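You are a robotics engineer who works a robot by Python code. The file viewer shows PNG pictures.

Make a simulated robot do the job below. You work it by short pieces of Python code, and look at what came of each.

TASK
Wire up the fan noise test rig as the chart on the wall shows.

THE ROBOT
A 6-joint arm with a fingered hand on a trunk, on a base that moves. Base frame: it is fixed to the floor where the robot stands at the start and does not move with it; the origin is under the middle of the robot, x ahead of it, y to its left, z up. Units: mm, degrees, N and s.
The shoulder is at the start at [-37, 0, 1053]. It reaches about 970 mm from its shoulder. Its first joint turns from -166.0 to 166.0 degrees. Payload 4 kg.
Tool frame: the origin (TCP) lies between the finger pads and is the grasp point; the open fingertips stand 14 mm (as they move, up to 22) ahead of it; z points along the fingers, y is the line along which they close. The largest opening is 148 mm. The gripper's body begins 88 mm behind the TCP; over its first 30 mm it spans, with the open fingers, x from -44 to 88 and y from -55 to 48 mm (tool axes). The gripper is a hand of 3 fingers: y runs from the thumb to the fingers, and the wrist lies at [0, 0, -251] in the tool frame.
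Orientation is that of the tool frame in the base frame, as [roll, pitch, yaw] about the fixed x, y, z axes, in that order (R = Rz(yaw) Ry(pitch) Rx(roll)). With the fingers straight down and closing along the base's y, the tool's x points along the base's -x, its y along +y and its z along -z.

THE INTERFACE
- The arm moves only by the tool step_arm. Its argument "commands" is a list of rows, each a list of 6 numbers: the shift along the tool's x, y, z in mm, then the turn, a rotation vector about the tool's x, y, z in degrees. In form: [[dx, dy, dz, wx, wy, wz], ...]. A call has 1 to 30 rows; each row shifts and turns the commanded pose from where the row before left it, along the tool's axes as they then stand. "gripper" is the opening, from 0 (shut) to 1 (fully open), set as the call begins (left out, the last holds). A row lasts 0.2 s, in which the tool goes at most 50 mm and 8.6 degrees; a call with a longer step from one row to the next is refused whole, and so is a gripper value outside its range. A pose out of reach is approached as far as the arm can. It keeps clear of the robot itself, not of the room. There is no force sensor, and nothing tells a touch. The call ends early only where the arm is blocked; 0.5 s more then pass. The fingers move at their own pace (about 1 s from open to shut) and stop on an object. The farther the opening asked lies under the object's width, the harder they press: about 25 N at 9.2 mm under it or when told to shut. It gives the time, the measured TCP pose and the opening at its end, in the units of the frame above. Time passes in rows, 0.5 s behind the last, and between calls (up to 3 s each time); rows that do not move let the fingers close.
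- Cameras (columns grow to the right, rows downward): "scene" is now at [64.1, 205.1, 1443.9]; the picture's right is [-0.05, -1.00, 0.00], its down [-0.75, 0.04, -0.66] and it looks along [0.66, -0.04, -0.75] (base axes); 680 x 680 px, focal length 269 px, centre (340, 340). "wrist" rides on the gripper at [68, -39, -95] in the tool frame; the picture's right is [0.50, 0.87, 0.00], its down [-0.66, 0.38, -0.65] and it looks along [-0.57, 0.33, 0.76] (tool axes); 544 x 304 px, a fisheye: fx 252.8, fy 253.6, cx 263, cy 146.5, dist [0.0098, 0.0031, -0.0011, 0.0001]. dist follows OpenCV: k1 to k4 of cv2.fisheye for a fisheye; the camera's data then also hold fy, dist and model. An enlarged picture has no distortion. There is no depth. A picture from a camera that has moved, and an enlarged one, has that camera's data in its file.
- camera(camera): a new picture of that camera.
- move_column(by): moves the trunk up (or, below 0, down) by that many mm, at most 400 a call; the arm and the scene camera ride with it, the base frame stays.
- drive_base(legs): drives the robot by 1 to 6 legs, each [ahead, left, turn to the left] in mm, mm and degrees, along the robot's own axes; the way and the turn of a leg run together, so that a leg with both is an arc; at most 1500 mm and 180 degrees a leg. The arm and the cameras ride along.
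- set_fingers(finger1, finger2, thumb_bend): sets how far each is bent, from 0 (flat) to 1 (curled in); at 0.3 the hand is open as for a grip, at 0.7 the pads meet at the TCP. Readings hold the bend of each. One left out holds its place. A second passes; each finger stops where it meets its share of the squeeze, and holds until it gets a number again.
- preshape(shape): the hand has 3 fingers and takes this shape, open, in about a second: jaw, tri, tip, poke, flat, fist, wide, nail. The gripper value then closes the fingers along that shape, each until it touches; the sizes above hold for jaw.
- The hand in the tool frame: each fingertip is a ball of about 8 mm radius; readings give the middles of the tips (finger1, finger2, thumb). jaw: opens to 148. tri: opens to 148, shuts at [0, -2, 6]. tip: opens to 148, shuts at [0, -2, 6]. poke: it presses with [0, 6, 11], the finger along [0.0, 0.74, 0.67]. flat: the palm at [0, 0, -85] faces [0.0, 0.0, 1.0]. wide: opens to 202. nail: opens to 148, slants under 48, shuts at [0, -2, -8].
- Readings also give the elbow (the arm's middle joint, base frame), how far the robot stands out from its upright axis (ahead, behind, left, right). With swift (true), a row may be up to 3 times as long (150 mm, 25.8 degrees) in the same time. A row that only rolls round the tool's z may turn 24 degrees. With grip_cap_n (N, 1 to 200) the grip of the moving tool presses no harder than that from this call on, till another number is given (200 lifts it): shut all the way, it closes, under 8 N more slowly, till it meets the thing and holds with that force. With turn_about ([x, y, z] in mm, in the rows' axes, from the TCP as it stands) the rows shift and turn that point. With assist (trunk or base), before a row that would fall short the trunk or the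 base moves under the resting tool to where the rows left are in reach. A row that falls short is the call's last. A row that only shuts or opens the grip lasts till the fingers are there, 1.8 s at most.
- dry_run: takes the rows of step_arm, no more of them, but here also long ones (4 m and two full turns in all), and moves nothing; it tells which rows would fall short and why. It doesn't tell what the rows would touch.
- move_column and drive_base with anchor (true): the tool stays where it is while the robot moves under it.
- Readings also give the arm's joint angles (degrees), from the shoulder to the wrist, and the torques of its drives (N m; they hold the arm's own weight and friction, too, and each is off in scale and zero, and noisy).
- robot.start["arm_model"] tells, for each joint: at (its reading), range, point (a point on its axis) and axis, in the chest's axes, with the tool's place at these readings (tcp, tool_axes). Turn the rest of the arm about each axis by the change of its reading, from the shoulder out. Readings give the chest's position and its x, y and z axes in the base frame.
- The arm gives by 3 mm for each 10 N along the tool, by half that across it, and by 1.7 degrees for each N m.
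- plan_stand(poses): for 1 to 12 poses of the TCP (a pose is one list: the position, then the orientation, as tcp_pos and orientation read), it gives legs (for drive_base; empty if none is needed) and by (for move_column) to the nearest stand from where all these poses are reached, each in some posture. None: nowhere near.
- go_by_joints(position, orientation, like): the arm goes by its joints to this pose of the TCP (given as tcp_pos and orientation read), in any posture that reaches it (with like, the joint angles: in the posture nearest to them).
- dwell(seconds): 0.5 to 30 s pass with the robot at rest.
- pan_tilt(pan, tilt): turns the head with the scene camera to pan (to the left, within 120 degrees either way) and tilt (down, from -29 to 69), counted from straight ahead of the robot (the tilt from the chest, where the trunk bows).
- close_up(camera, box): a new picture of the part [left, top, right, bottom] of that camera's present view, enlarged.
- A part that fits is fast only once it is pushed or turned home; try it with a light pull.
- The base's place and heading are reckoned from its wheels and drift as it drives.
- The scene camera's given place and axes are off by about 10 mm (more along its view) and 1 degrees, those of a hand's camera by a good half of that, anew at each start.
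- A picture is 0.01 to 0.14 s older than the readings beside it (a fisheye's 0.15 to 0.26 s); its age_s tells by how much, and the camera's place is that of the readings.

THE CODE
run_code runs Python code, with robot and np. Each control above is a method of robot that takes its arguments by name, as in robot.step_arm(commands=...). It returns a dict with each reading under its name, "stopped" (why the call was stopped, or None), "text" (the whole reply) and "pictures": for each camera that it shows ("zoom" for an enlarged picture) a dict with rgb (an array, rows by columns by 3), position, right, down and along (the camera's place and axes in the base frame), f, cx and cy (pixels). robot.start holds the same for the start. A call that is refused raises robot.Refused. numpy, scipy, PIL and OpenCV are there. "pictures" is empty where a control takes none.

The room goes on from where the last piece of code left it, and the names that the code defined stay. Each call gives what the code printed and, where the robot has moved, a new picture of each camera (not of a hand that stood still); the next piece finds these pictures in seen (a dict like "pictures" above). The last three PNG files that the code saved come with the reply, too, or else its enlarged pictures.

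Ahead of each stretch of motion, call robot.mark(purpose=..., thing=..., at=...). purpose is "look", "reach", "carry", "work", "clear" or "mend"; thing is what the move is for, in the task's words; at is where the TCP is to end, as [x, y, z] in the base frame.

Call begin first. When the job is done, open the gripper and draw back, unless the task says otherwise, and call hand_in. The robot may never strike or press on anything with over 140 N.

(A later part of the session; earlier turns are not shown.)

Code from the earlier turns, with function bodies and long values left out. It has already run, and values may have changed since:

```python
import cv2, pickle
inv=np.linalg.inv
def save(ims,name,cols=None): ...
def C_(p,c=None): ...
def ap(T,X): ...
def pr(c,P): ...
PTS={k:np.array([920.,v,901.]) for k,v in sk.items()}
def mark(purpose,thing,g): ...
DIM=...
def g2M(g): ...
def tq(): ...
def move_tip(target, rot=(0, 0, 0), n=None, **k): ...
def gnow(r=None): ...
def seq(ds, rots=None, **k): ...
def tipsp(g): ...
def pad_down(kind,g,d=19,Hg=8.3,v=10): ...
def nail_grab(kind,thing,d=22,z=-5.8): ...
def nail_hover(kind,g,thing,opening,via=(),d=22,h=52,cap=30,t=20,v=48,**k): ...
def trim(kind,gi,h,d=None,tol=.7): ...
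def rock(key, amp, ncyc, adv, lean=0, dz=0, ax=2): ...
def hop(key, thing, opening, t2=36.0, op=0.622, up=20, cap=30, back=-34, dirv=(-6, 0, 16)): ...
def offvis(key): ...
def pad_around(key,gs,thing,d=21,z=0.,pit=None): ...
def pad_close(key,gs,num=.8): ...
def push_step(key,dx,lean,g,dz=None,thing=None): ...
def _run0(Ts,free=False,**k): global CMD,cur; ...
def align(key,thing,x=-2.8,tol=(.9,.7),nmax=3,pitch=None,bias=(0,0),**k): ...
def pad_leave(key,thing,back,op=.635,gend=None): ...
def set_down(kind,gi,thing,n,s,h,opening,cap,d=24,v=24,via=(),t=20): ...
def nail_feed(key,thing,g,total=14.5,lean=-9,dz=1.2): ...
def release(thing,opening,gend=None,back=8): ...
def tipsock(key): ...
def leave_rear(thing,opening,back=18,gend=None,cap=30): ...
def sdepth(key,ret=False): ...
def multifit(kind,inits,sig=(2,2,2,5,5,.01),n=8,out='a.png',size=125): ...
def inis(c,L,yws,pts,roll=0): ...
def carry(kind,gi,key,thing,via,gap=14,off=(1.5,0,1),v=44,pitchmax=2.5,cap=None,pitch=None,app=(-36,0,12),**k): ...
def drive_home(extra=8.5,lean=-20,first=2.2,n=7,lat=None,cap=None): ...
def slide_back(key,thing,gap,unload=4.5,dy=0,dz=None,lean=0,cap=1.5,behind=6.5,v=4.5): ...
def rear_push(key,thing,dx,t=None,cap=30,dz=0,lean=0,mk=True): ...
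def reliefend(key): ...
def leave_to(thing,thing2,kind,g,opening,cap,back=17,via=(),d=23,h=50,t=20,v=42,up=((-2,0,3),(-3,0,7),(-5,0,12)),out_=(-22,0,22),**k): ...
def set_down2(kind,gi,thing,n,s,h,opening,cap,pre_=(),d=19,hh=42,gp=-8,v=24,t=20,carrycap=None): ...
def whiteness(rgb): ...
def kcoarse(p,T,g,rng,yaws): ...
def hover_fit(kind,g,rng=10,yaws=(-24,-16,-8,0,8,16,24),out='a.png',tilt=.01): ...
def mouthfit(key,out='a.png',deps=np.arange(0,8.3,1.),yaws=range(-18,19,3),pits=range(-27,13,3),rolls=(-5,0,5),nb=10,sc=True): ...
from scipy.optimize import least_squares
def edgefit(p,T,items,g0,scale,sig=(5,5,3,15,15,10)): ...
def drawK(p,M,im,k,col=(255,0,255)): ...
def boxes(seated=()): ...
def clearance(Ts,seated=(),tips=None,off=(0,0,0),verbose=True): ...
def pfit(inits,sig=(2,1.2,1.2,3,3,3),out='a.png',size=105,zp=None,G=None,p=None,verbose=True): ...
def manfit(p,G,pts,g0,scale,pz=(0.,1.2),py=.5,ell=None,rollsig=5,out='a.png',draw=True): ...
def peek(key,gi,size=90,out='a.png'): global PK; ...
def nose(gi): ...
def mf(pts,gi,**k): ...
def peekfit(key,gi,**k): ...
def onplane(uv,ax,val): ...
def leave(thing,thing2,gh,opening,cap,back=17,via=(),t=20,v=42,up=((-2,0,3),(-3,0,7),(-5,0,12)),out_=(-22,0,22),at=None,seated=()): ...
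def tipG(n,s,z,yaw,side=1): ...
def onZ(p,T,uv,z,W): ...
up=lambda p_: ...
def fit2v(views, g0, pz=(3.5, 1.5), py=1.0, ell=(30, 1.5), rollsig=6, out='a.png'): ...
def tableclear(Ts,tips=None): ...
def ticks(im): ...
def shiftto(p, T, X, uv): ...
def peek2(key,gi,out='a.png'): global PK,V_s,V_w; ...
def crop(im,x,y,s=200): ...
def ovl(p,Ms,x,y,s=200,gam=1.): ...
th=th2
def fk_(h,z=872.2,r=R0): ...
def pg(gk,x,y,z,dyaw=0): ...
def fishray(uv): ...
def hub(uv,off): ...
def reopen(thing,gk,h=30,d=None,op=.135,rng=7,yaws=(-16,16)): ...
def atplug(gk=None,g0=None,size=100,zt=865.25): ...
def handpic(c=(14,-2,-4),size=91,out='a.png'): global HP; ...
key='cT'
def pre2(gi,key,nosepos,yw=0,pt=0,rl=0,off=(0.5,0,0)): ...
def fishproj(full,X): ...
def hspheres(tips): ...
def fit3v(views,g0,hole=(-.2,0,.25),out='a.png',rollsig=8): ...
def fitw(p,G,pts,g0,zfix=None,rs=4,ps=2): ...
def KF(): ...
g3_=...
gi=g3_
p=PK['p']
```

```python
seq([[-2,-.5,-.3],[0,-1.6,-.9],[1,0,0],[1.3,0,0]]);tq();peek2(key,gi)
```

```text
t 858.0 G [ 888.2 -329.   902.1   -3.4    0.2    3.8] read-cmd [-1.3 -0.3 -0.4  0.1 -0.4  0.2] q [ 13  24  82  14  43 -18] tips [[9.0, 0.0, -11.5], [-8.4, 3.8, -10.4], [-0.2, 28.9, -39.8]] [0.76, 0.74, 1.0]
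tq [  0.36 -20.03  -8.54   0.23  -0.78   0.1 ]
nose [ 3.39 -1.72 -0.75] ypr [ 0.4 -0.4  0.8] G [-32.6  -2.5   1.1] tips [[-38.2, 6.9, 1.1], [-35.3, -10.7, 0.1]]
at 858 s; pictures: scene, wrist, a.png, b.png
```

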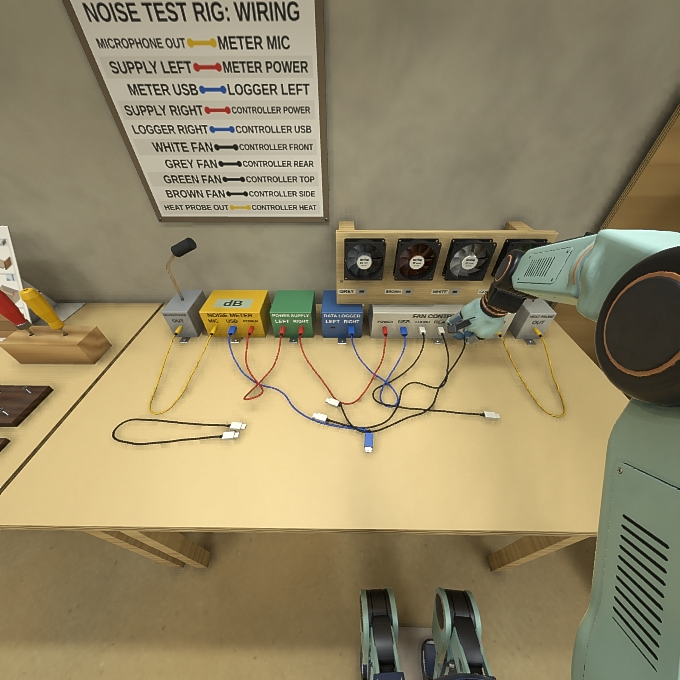

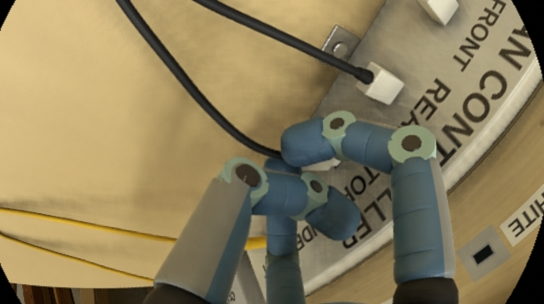

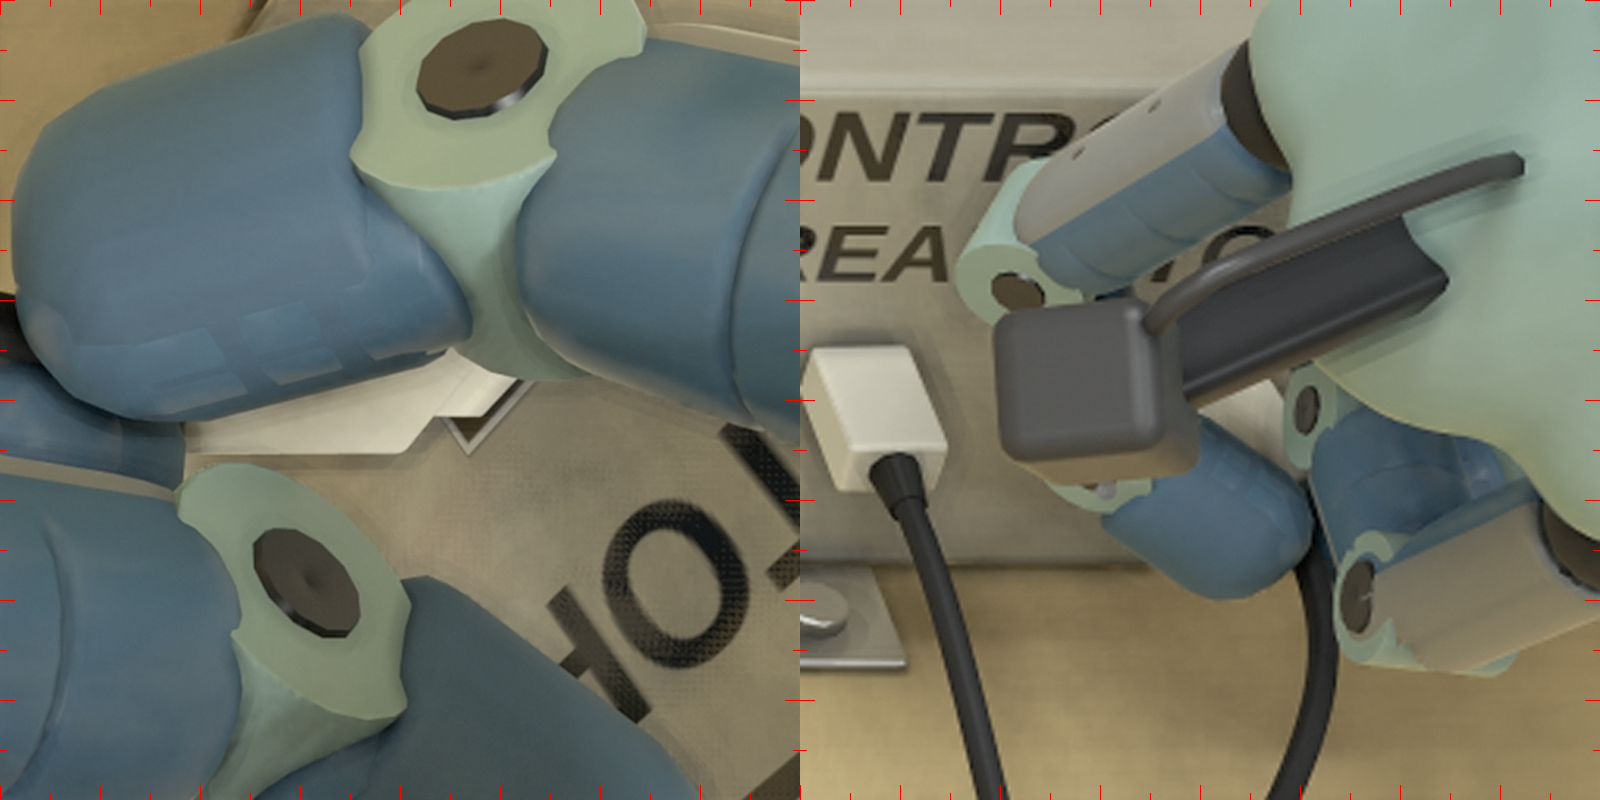

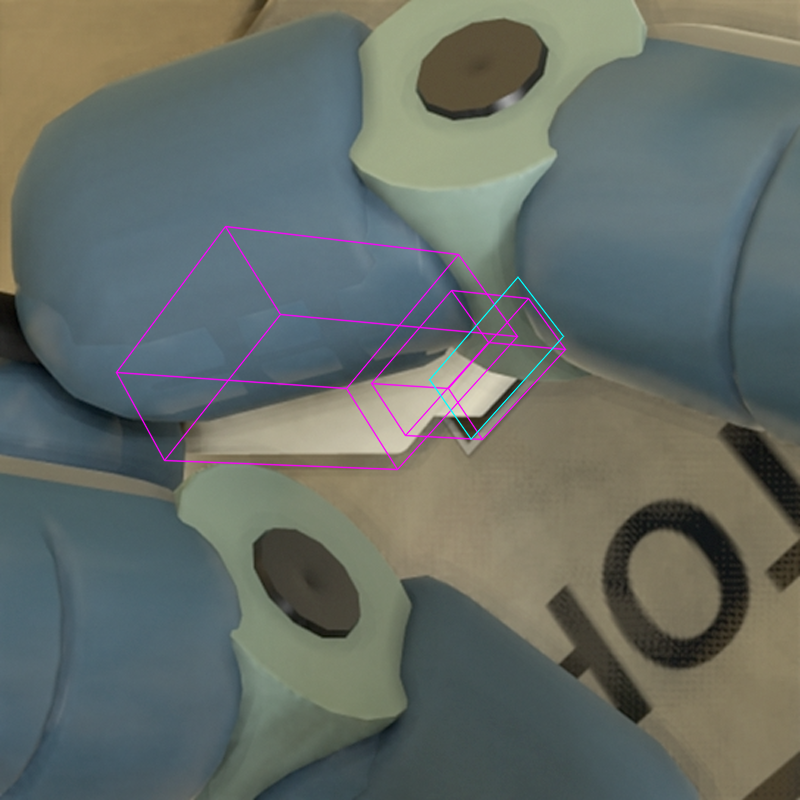

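```python
print('PR',onplane((481,416),0,0),'front edge',onplane((517,380),0,0),'hole',onplane((468,443),0,0))
seq([[-1.8,0,0],[-1.7,-.5,0]]);tq();peek2(key,gi)
```

```text
PR [ 0.   -3.58  2.31] front edge [0.   0.46 2.53] hole [ 0.   -5.73  2.98]
t 858.9 G [ 884.7 -329.5  902.1   -3.4    0.2    3.8] read-cmd [-0.1  0.2  0.2  0.1 -0.4  0.2] q [ 13  24  83  14  43 -18] tips [[7.9, 1.5, -12.5], [-8.4, 3.8, -10.4], [-0.2, 28.9, -39.8]] [0.76, 0.74, 1.0]
tq [  0.7  -19.88  -7.53   0.11  -0.28   0.07]
nose [ 1.71 -1.61 -0.35] ypr [ 0.4 -0.4  0.8] G [-34.3  -2.4   1.5] tips [[-38.9, 5.7, 2.8], [-37.0, -10.6, 0.5]]
at 859 s; pictures: scene, wrist, a.png, b.png
```

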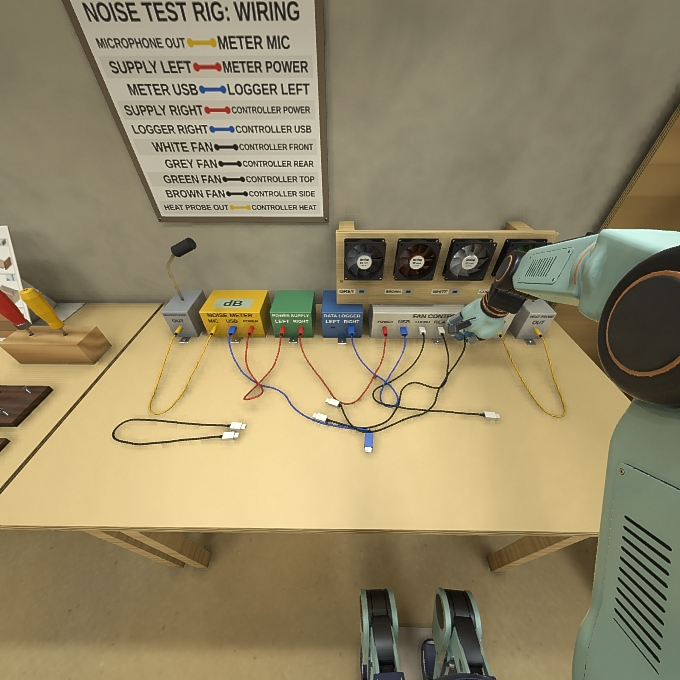

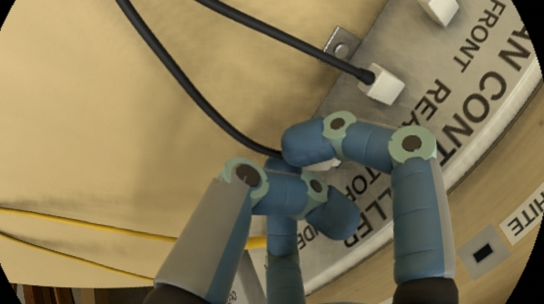

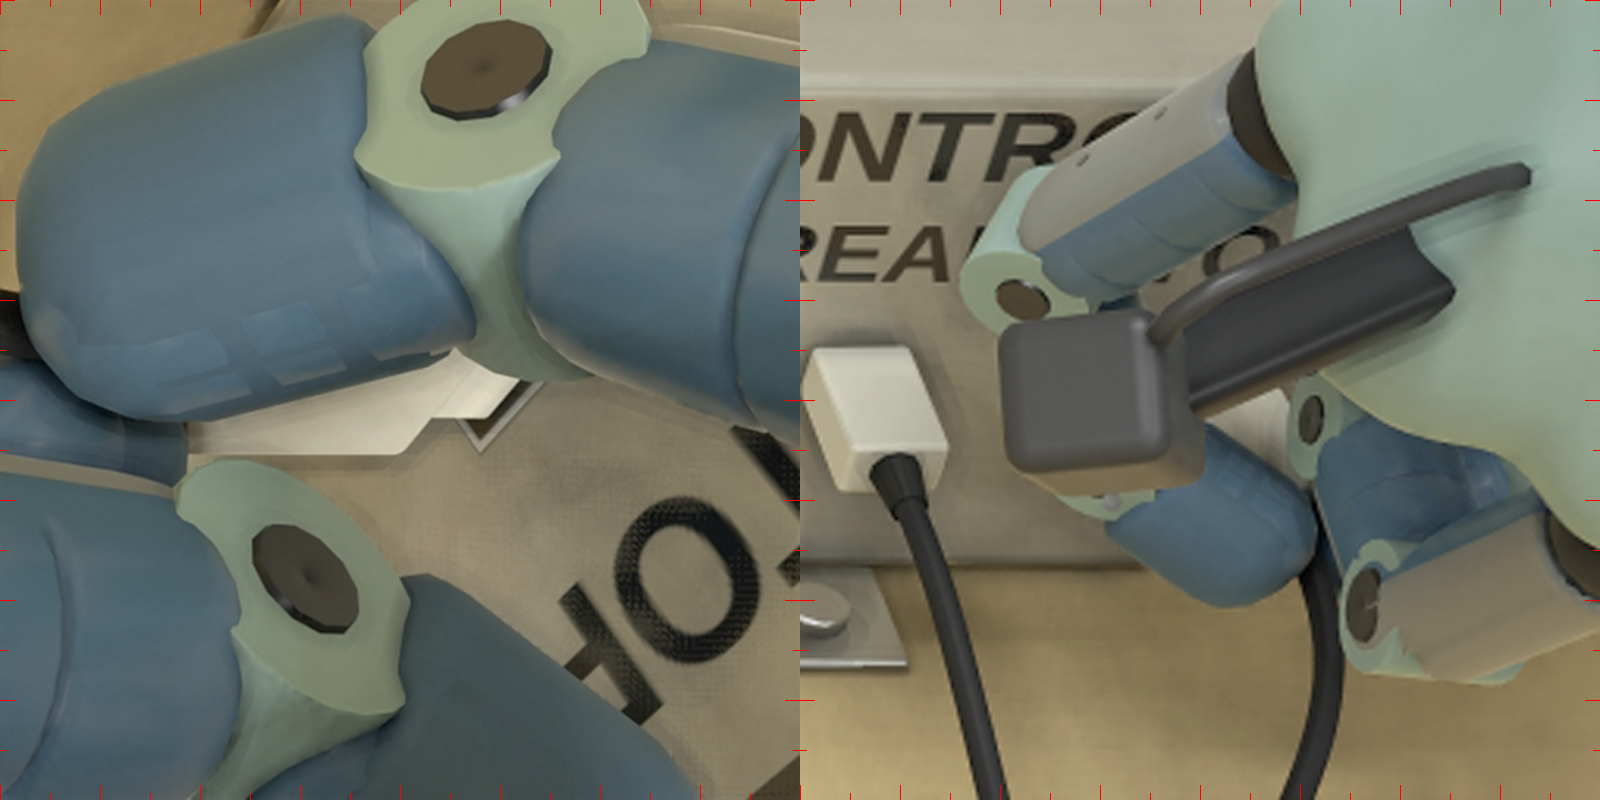

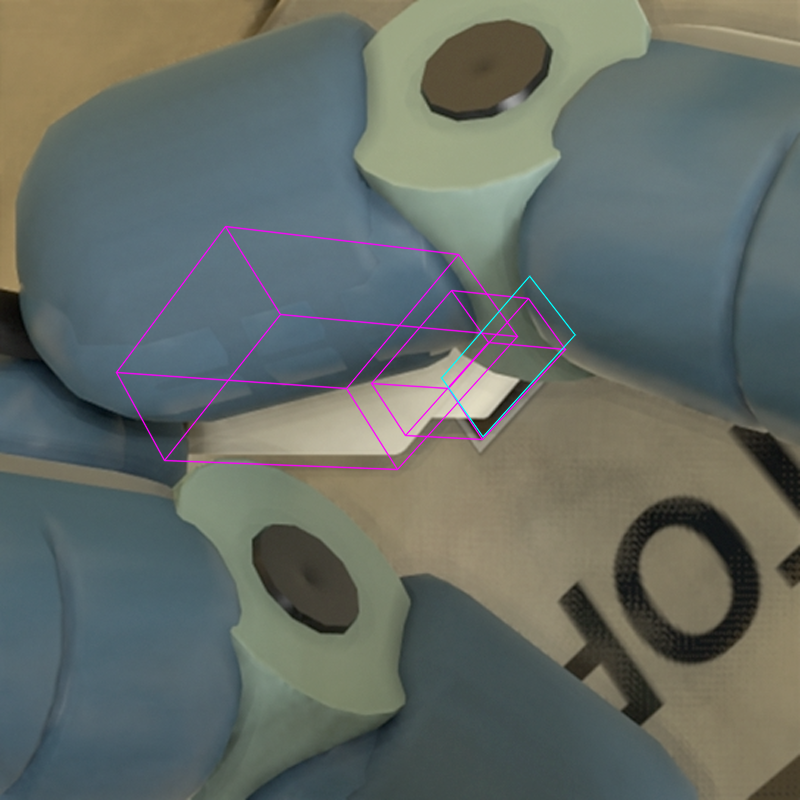

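```python
def fitn(pts,g0,nx,sx=.15,rs=5,ps=4):
    p,G=PK['p'],PK['G'];c=C_(p);k=800/p['rgb'].shape[0];F=KF();Lp=DIM['K']['Lp']
    def f(g):
        r=[];M=G@g2M(g)
        for nm,uv in pts:
            a,b=F[nm];uv=np.array(uv,float);A=pr(c,ap(M,a))*k
            if b is None:r+=list((A-uv)/1.5)
            else:d=pr(c,ap(M,b))*k-A;r.append((d[0]*(uv-A)[1]-d[1]*(uv-A)[0])/np.linalg.norm(d)/1.5*1.5)
        r+=[(g[5]-g0[5])/rs,(g[4]-g0[4])/ps,(ap(PK['GB']@g2M(g),[Lp,0,0])[0]-PTS[PK['key']][0]-nx)/sx]
        return np.array(r)
    s=least_squares(f,g0);print(s.x.round(1),'sd',np.sqrt(np.diag(inv(s.jac.T@s.jac))).round(1),'cost',(2*s.cost).round(1),tipsp(s.x));nose(s.x);return s.x
p=PK['p'];save(cv2.resize(up(p)[350:480,170:560],None,fx=4,fy=4,interpolation=cv2.INTER_CUBIC),'a.png')
pw=[('FR',(400,456)),('PR',(485,419)),('right',(192,453)),('pfront',(520,380)),('front',(433,418)),('pright',(436,418))]
g3_=fitn(pw,gi,-1.3)
```

```text
[24.6  4.9 -1.2  3.4  2.8 -3.4] sd [0.2 0.1 0.1 0.8 0.6 1.2] cost 11.2 [[-29.5, 4.7, 0.8], [-27.6, -11.7, -1.3]]
nose [-1.31  1.21  0.36] ypr [0.2 2.5 0.6] G [-34.3  -2.4   1.5] tips [[-38.9, 5.7, 2.8], [-37.0, -10.6, 0.5]]
at 859 s; pictures: a.png
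```

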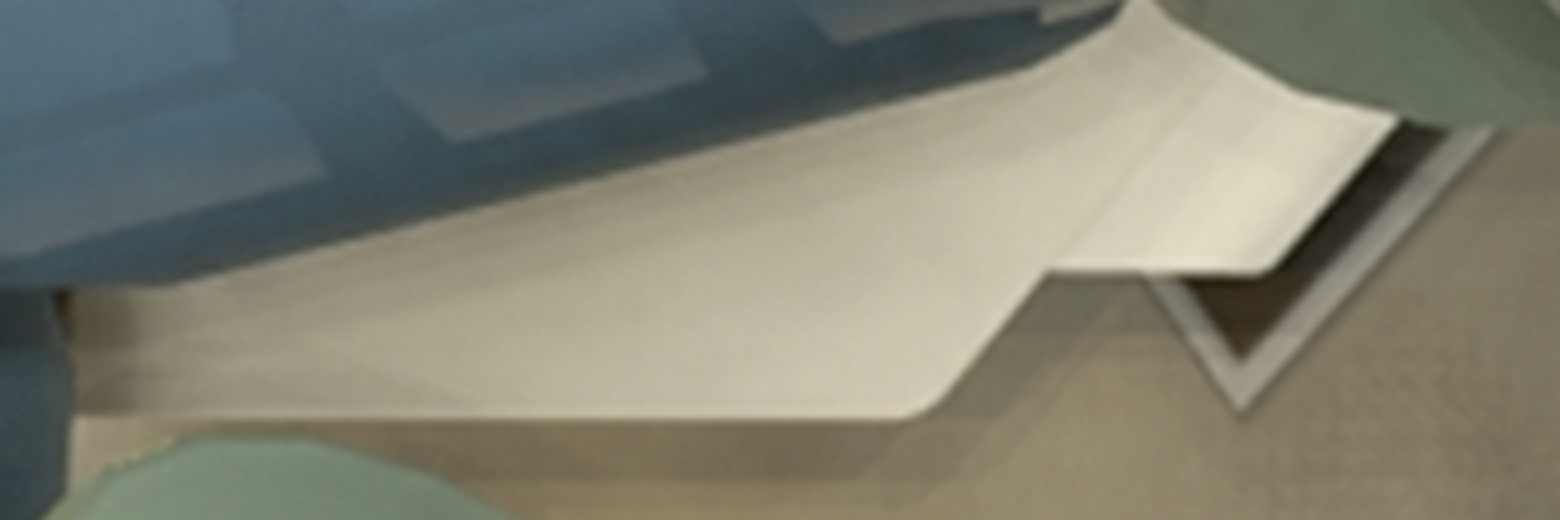

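```python
gi=g3_;move_tip([-1.0,-0.35,0.1],(0,-.5,-2),n=2);peek2(key,gi)
```

```text
move [ 0.2  -0.41 -0.55]
t 860.0 G [ 884.9 -329.9  901.6   -5.4   -0.3    3.8] read-cmd [-0.  -0.6  0.6  0.3 -0.3  0.3] q [ 13  24  83  14  42 -16] tips [[7.9, 1.5, -12.5], [-8.4, 3.8, -10.4], [-0.2, 28.9, -39.8]] [0.76, 0.74, 1.0]
nose [-1.93 -0.2  -0.42] ypr [-1.7  2.   0.6] G [-35.   -2.7   0.4] tips [[-39.4, 5.6, 1.7], [-38.0, -10.8, -0.6]]
at 860 s; pictures: scene, wrist, a.png, b.png
```

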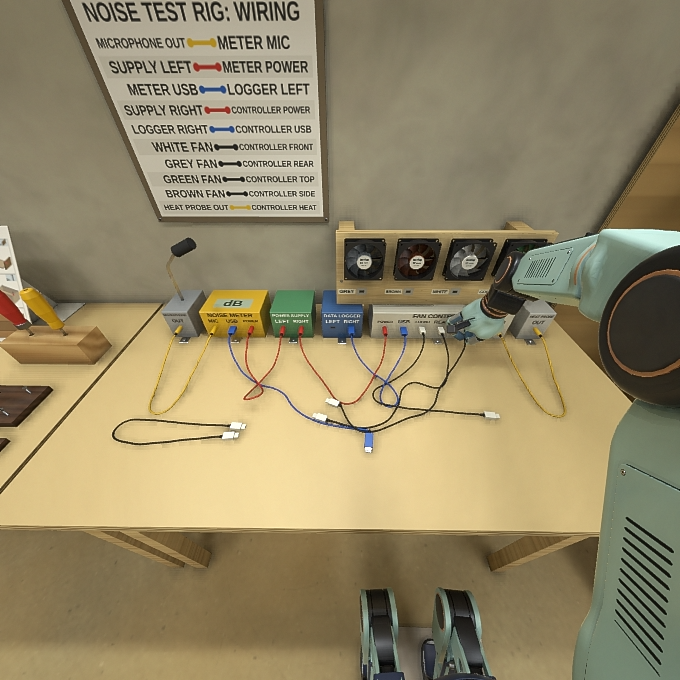

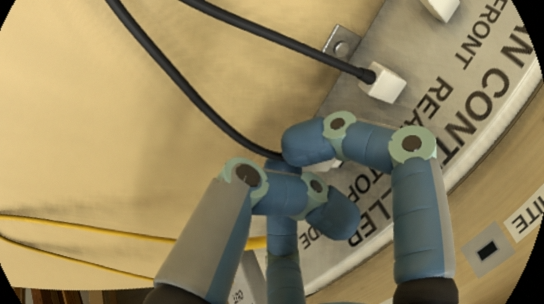

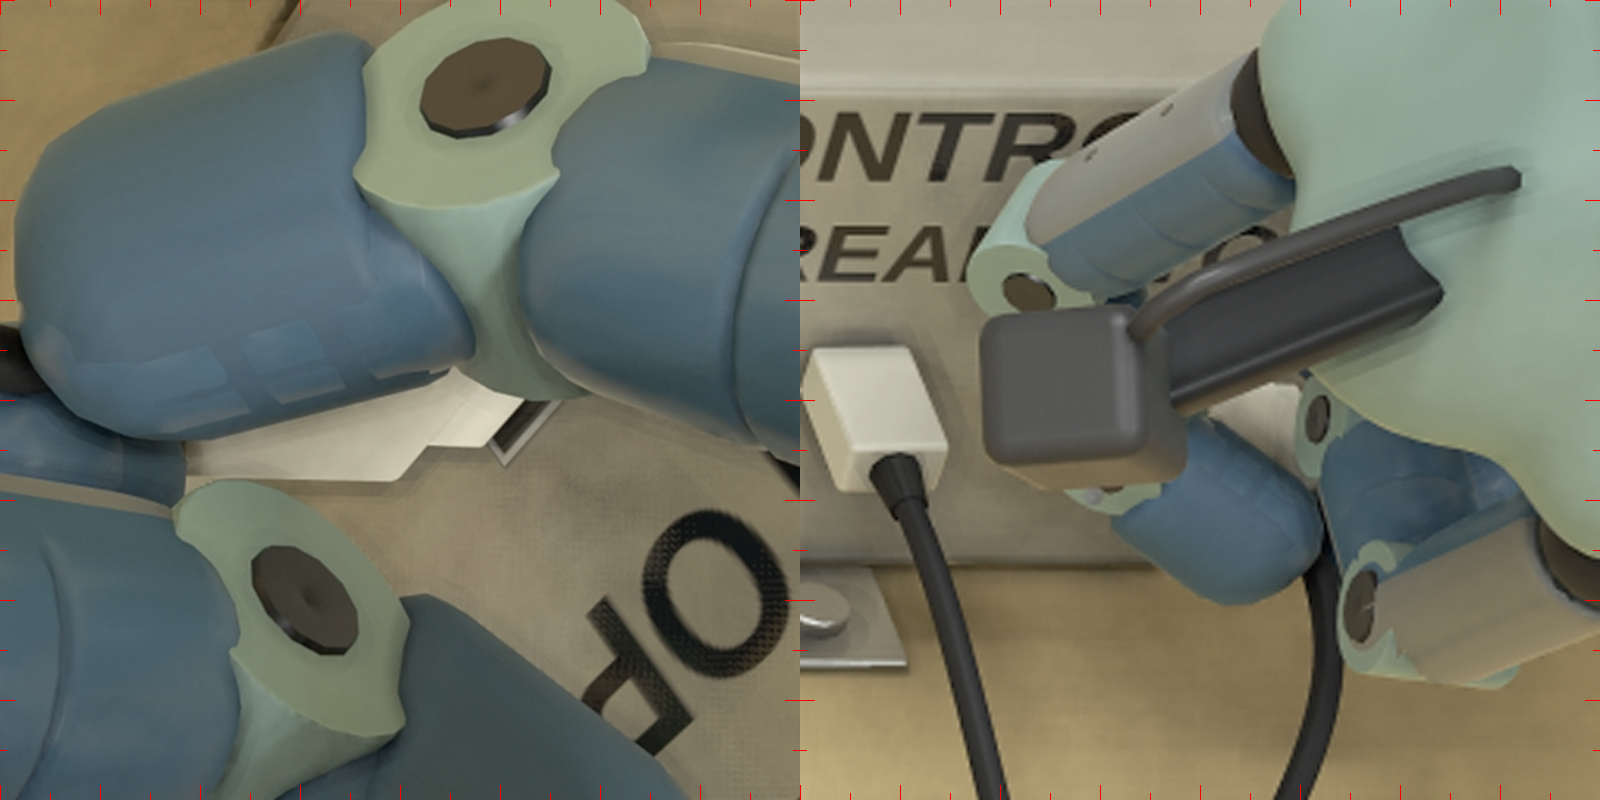

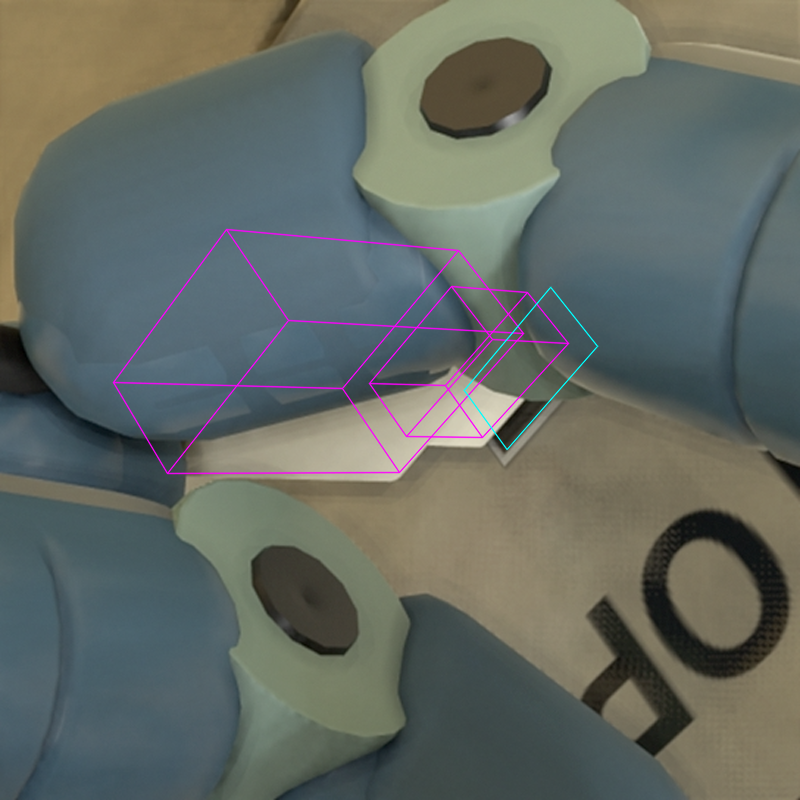

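```python
seq([[1.3,0,0],[1.2,0,0],[1.5,0,0],[1.7,0,0]]);tq();peek2(key,gi)
```

```text
t 861.3 G [ 890.6 -329.9  901.6   -5.4   -0.3    3.8] read-cmd [-2.7 -0.3  0.8  0.3 -0.3  0.3] q [ 13  24  82  14  42 -16] tips [[8.4, 0.0, -13.4], [-9.1, 1.7, -11.2], [-0.2, 28.9, -39.8]] [0.76, 0.75, 1.0]
tq [  0.56 -20.41  -9.42   0.41  -1.65   0.04]
nose [ 1.87 -0.9   0.02] ypr [-1.7  2.   0.6] G [-31.2  -3.4   0.8] tips [[-37.2, 5.5, 2.5], [-36.5, -12.0, -0.2]]
at 861 s; pictures: scene, wrist, a.png, b.png
```

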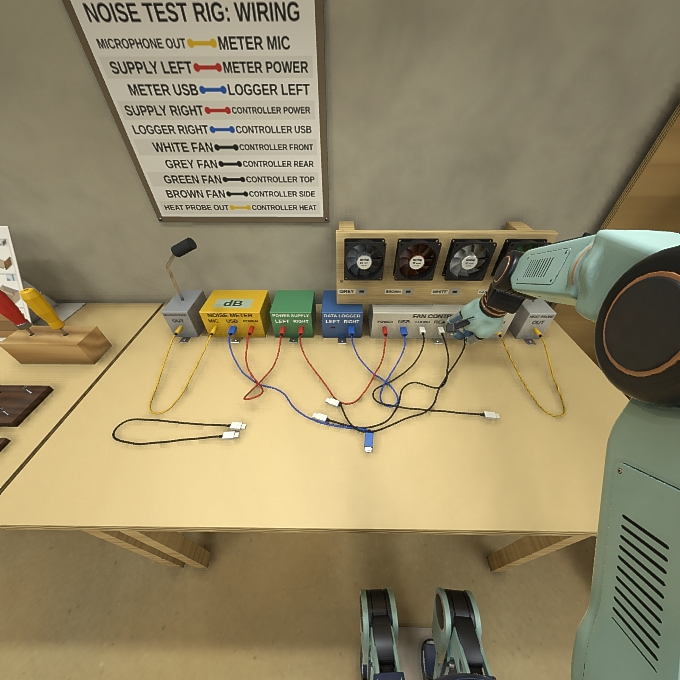

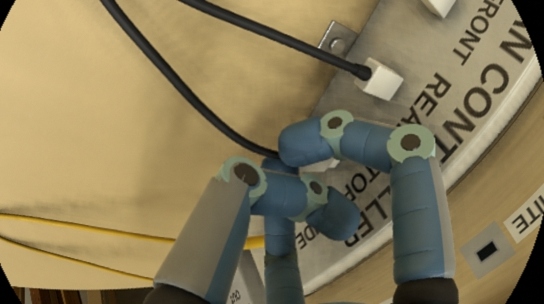

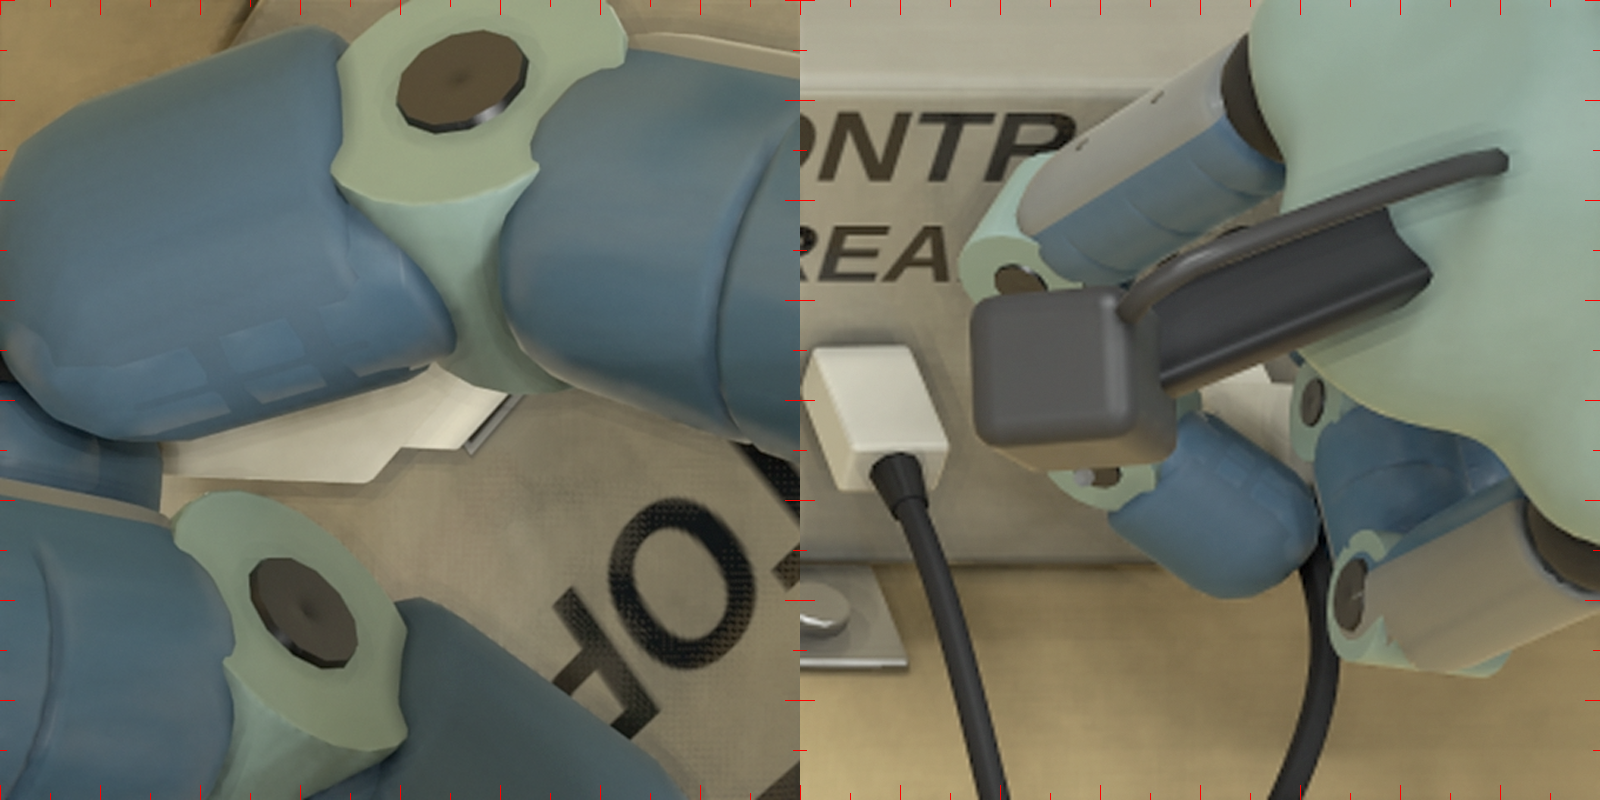

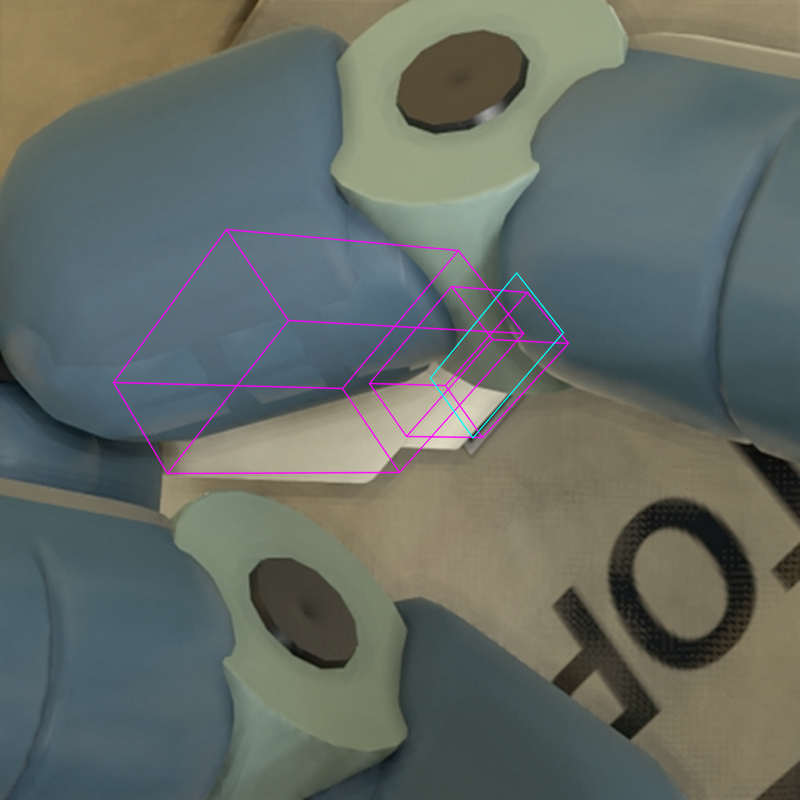

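```python
p=PK['p'];save(cv2.resize(up(p)[370:500,350:540],None,fx=6,fy=6,interpolation=cv2.INTER_CUBIC),'a.png')
print('PR',onplane((459,450),0,0),'front edge',onplane((508,394),0,0),'rim corner',onplane((470.5,455),0,0))
```

```text
PR [ 0.   -6.88  2.74] front edge [ 0.   -0.94  2.8 ] rim corner [ 0.   -6.33  3.69]
at 861 s; pictures: a.png
```

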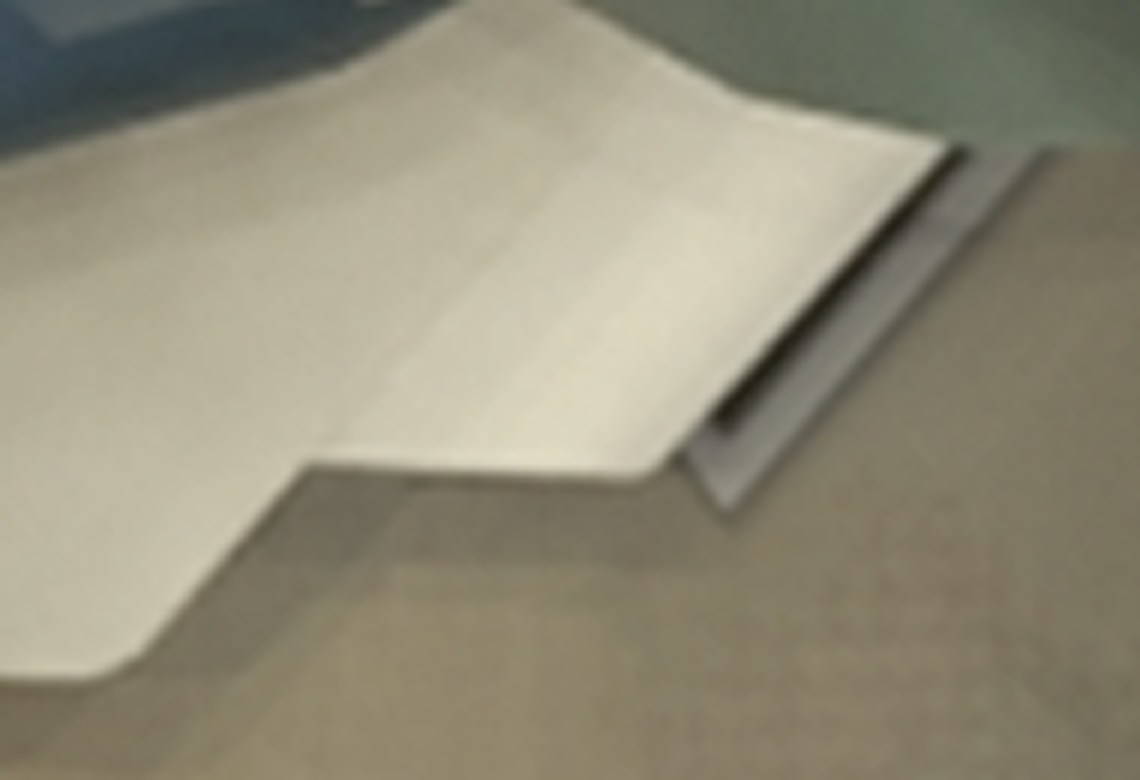

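```python
seq([[-2.6,0,0],[-2.2,.3,0],[-.2,1.35,-.1],[.8,0,0],[1.2,0,0],[1.5,0,0],[1.8,0,0]]);tq();peek2(key,gi)
```

```text
t 863.2 G [ 890.9 -328.3  901.5   -5.4   -0.3    3.8] read-cmd [-1.2  1.   0.9  0.3 -0.3  0.3] q [ 13  24  82  14  42 -15] tips [[8.4, 0.0, -13.4], [-9.1, 1.1, -10.2], [-0.2, 28.9, -39.8]] [0.76, 0.75, 1.0]
tq [  0.28 -20.49  -9.24   0.35  -1.45   0.07]
nose [ 2.69  0.42 -0.25] ypr [-1.6  2.   0.6] G [-30.4  -2.1   0.6] tips [[-36.4, 6.8, 2.2], [-35.8, -10.6, -1.6]]
at 863 s; pictures: scene, wrist, a.png, b.png
```

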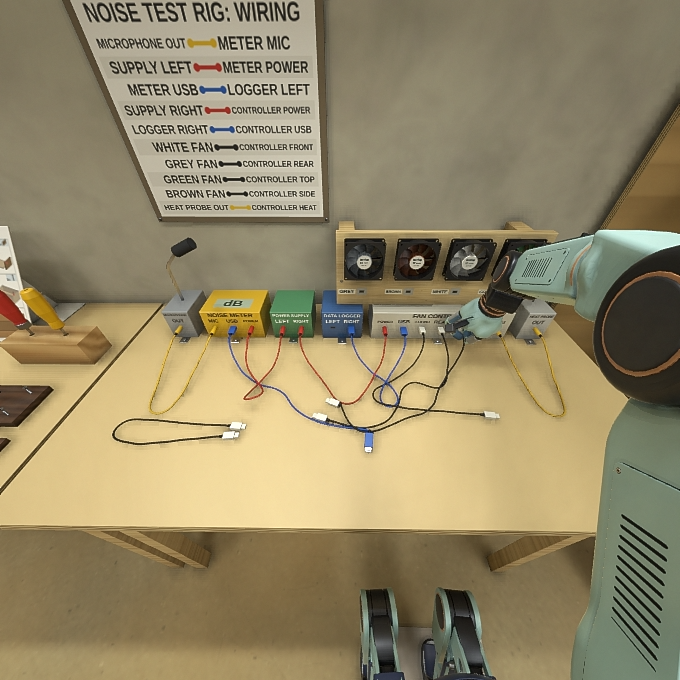

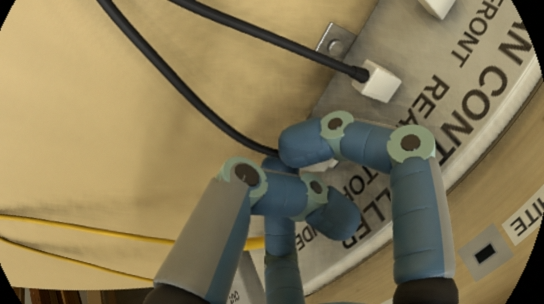

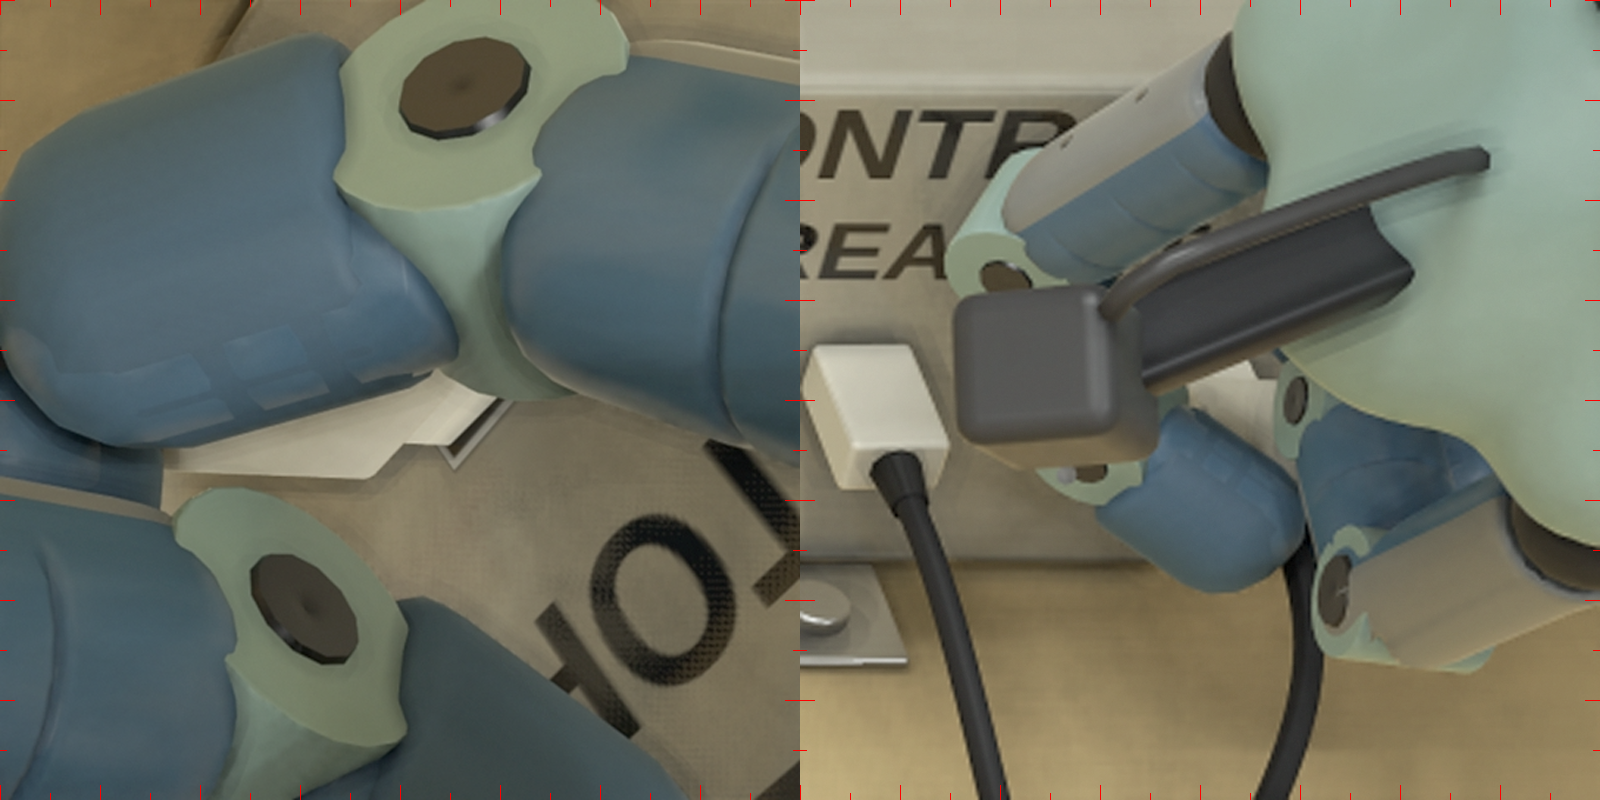

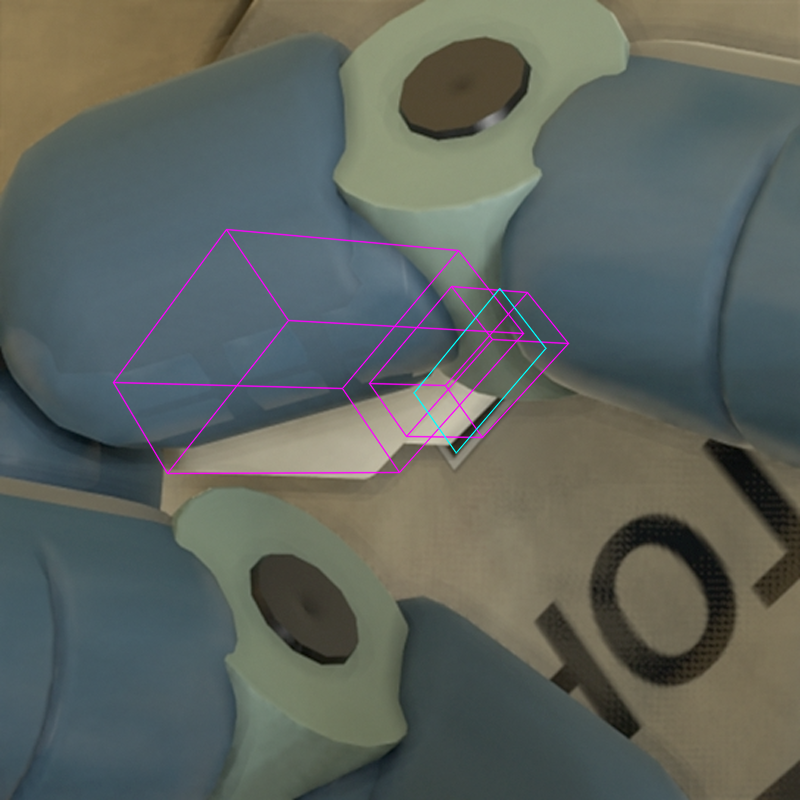

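```python
seq([[1.8,.15,.1],[1.8,.15,.1],[1.8,0,.1]],grip_cap_n=28);tq();peek2(key,gi)
```

```text
t 864.3 G [ 896.3 -328.   901.8   -5.4   -0.3    3.8] read-cmd [-4.3 -0.6  0.7  0.3 -0.3  0.3] q [ 13  25  81  13  43 -15] tips [[8.6, -2.2, -14.5], [-9.3, -0.8, -12.2], [0.2, 26.7, -41.1]] [0.77, 0.75, 1.0]
tq [  0.16 -21.45 -11.     0.61  -2.61   0.02]
nose [ 6.23  1.06 -0.02] ypr [-1.6  1.9  0.6] G [-26.9  -1.5   0.8] tips [[-35.3, 7.8, 2.7], [-34.8, -10.0, -0.2]]
at 864 s; pictures: scene, wrist, a.png, b.png
```

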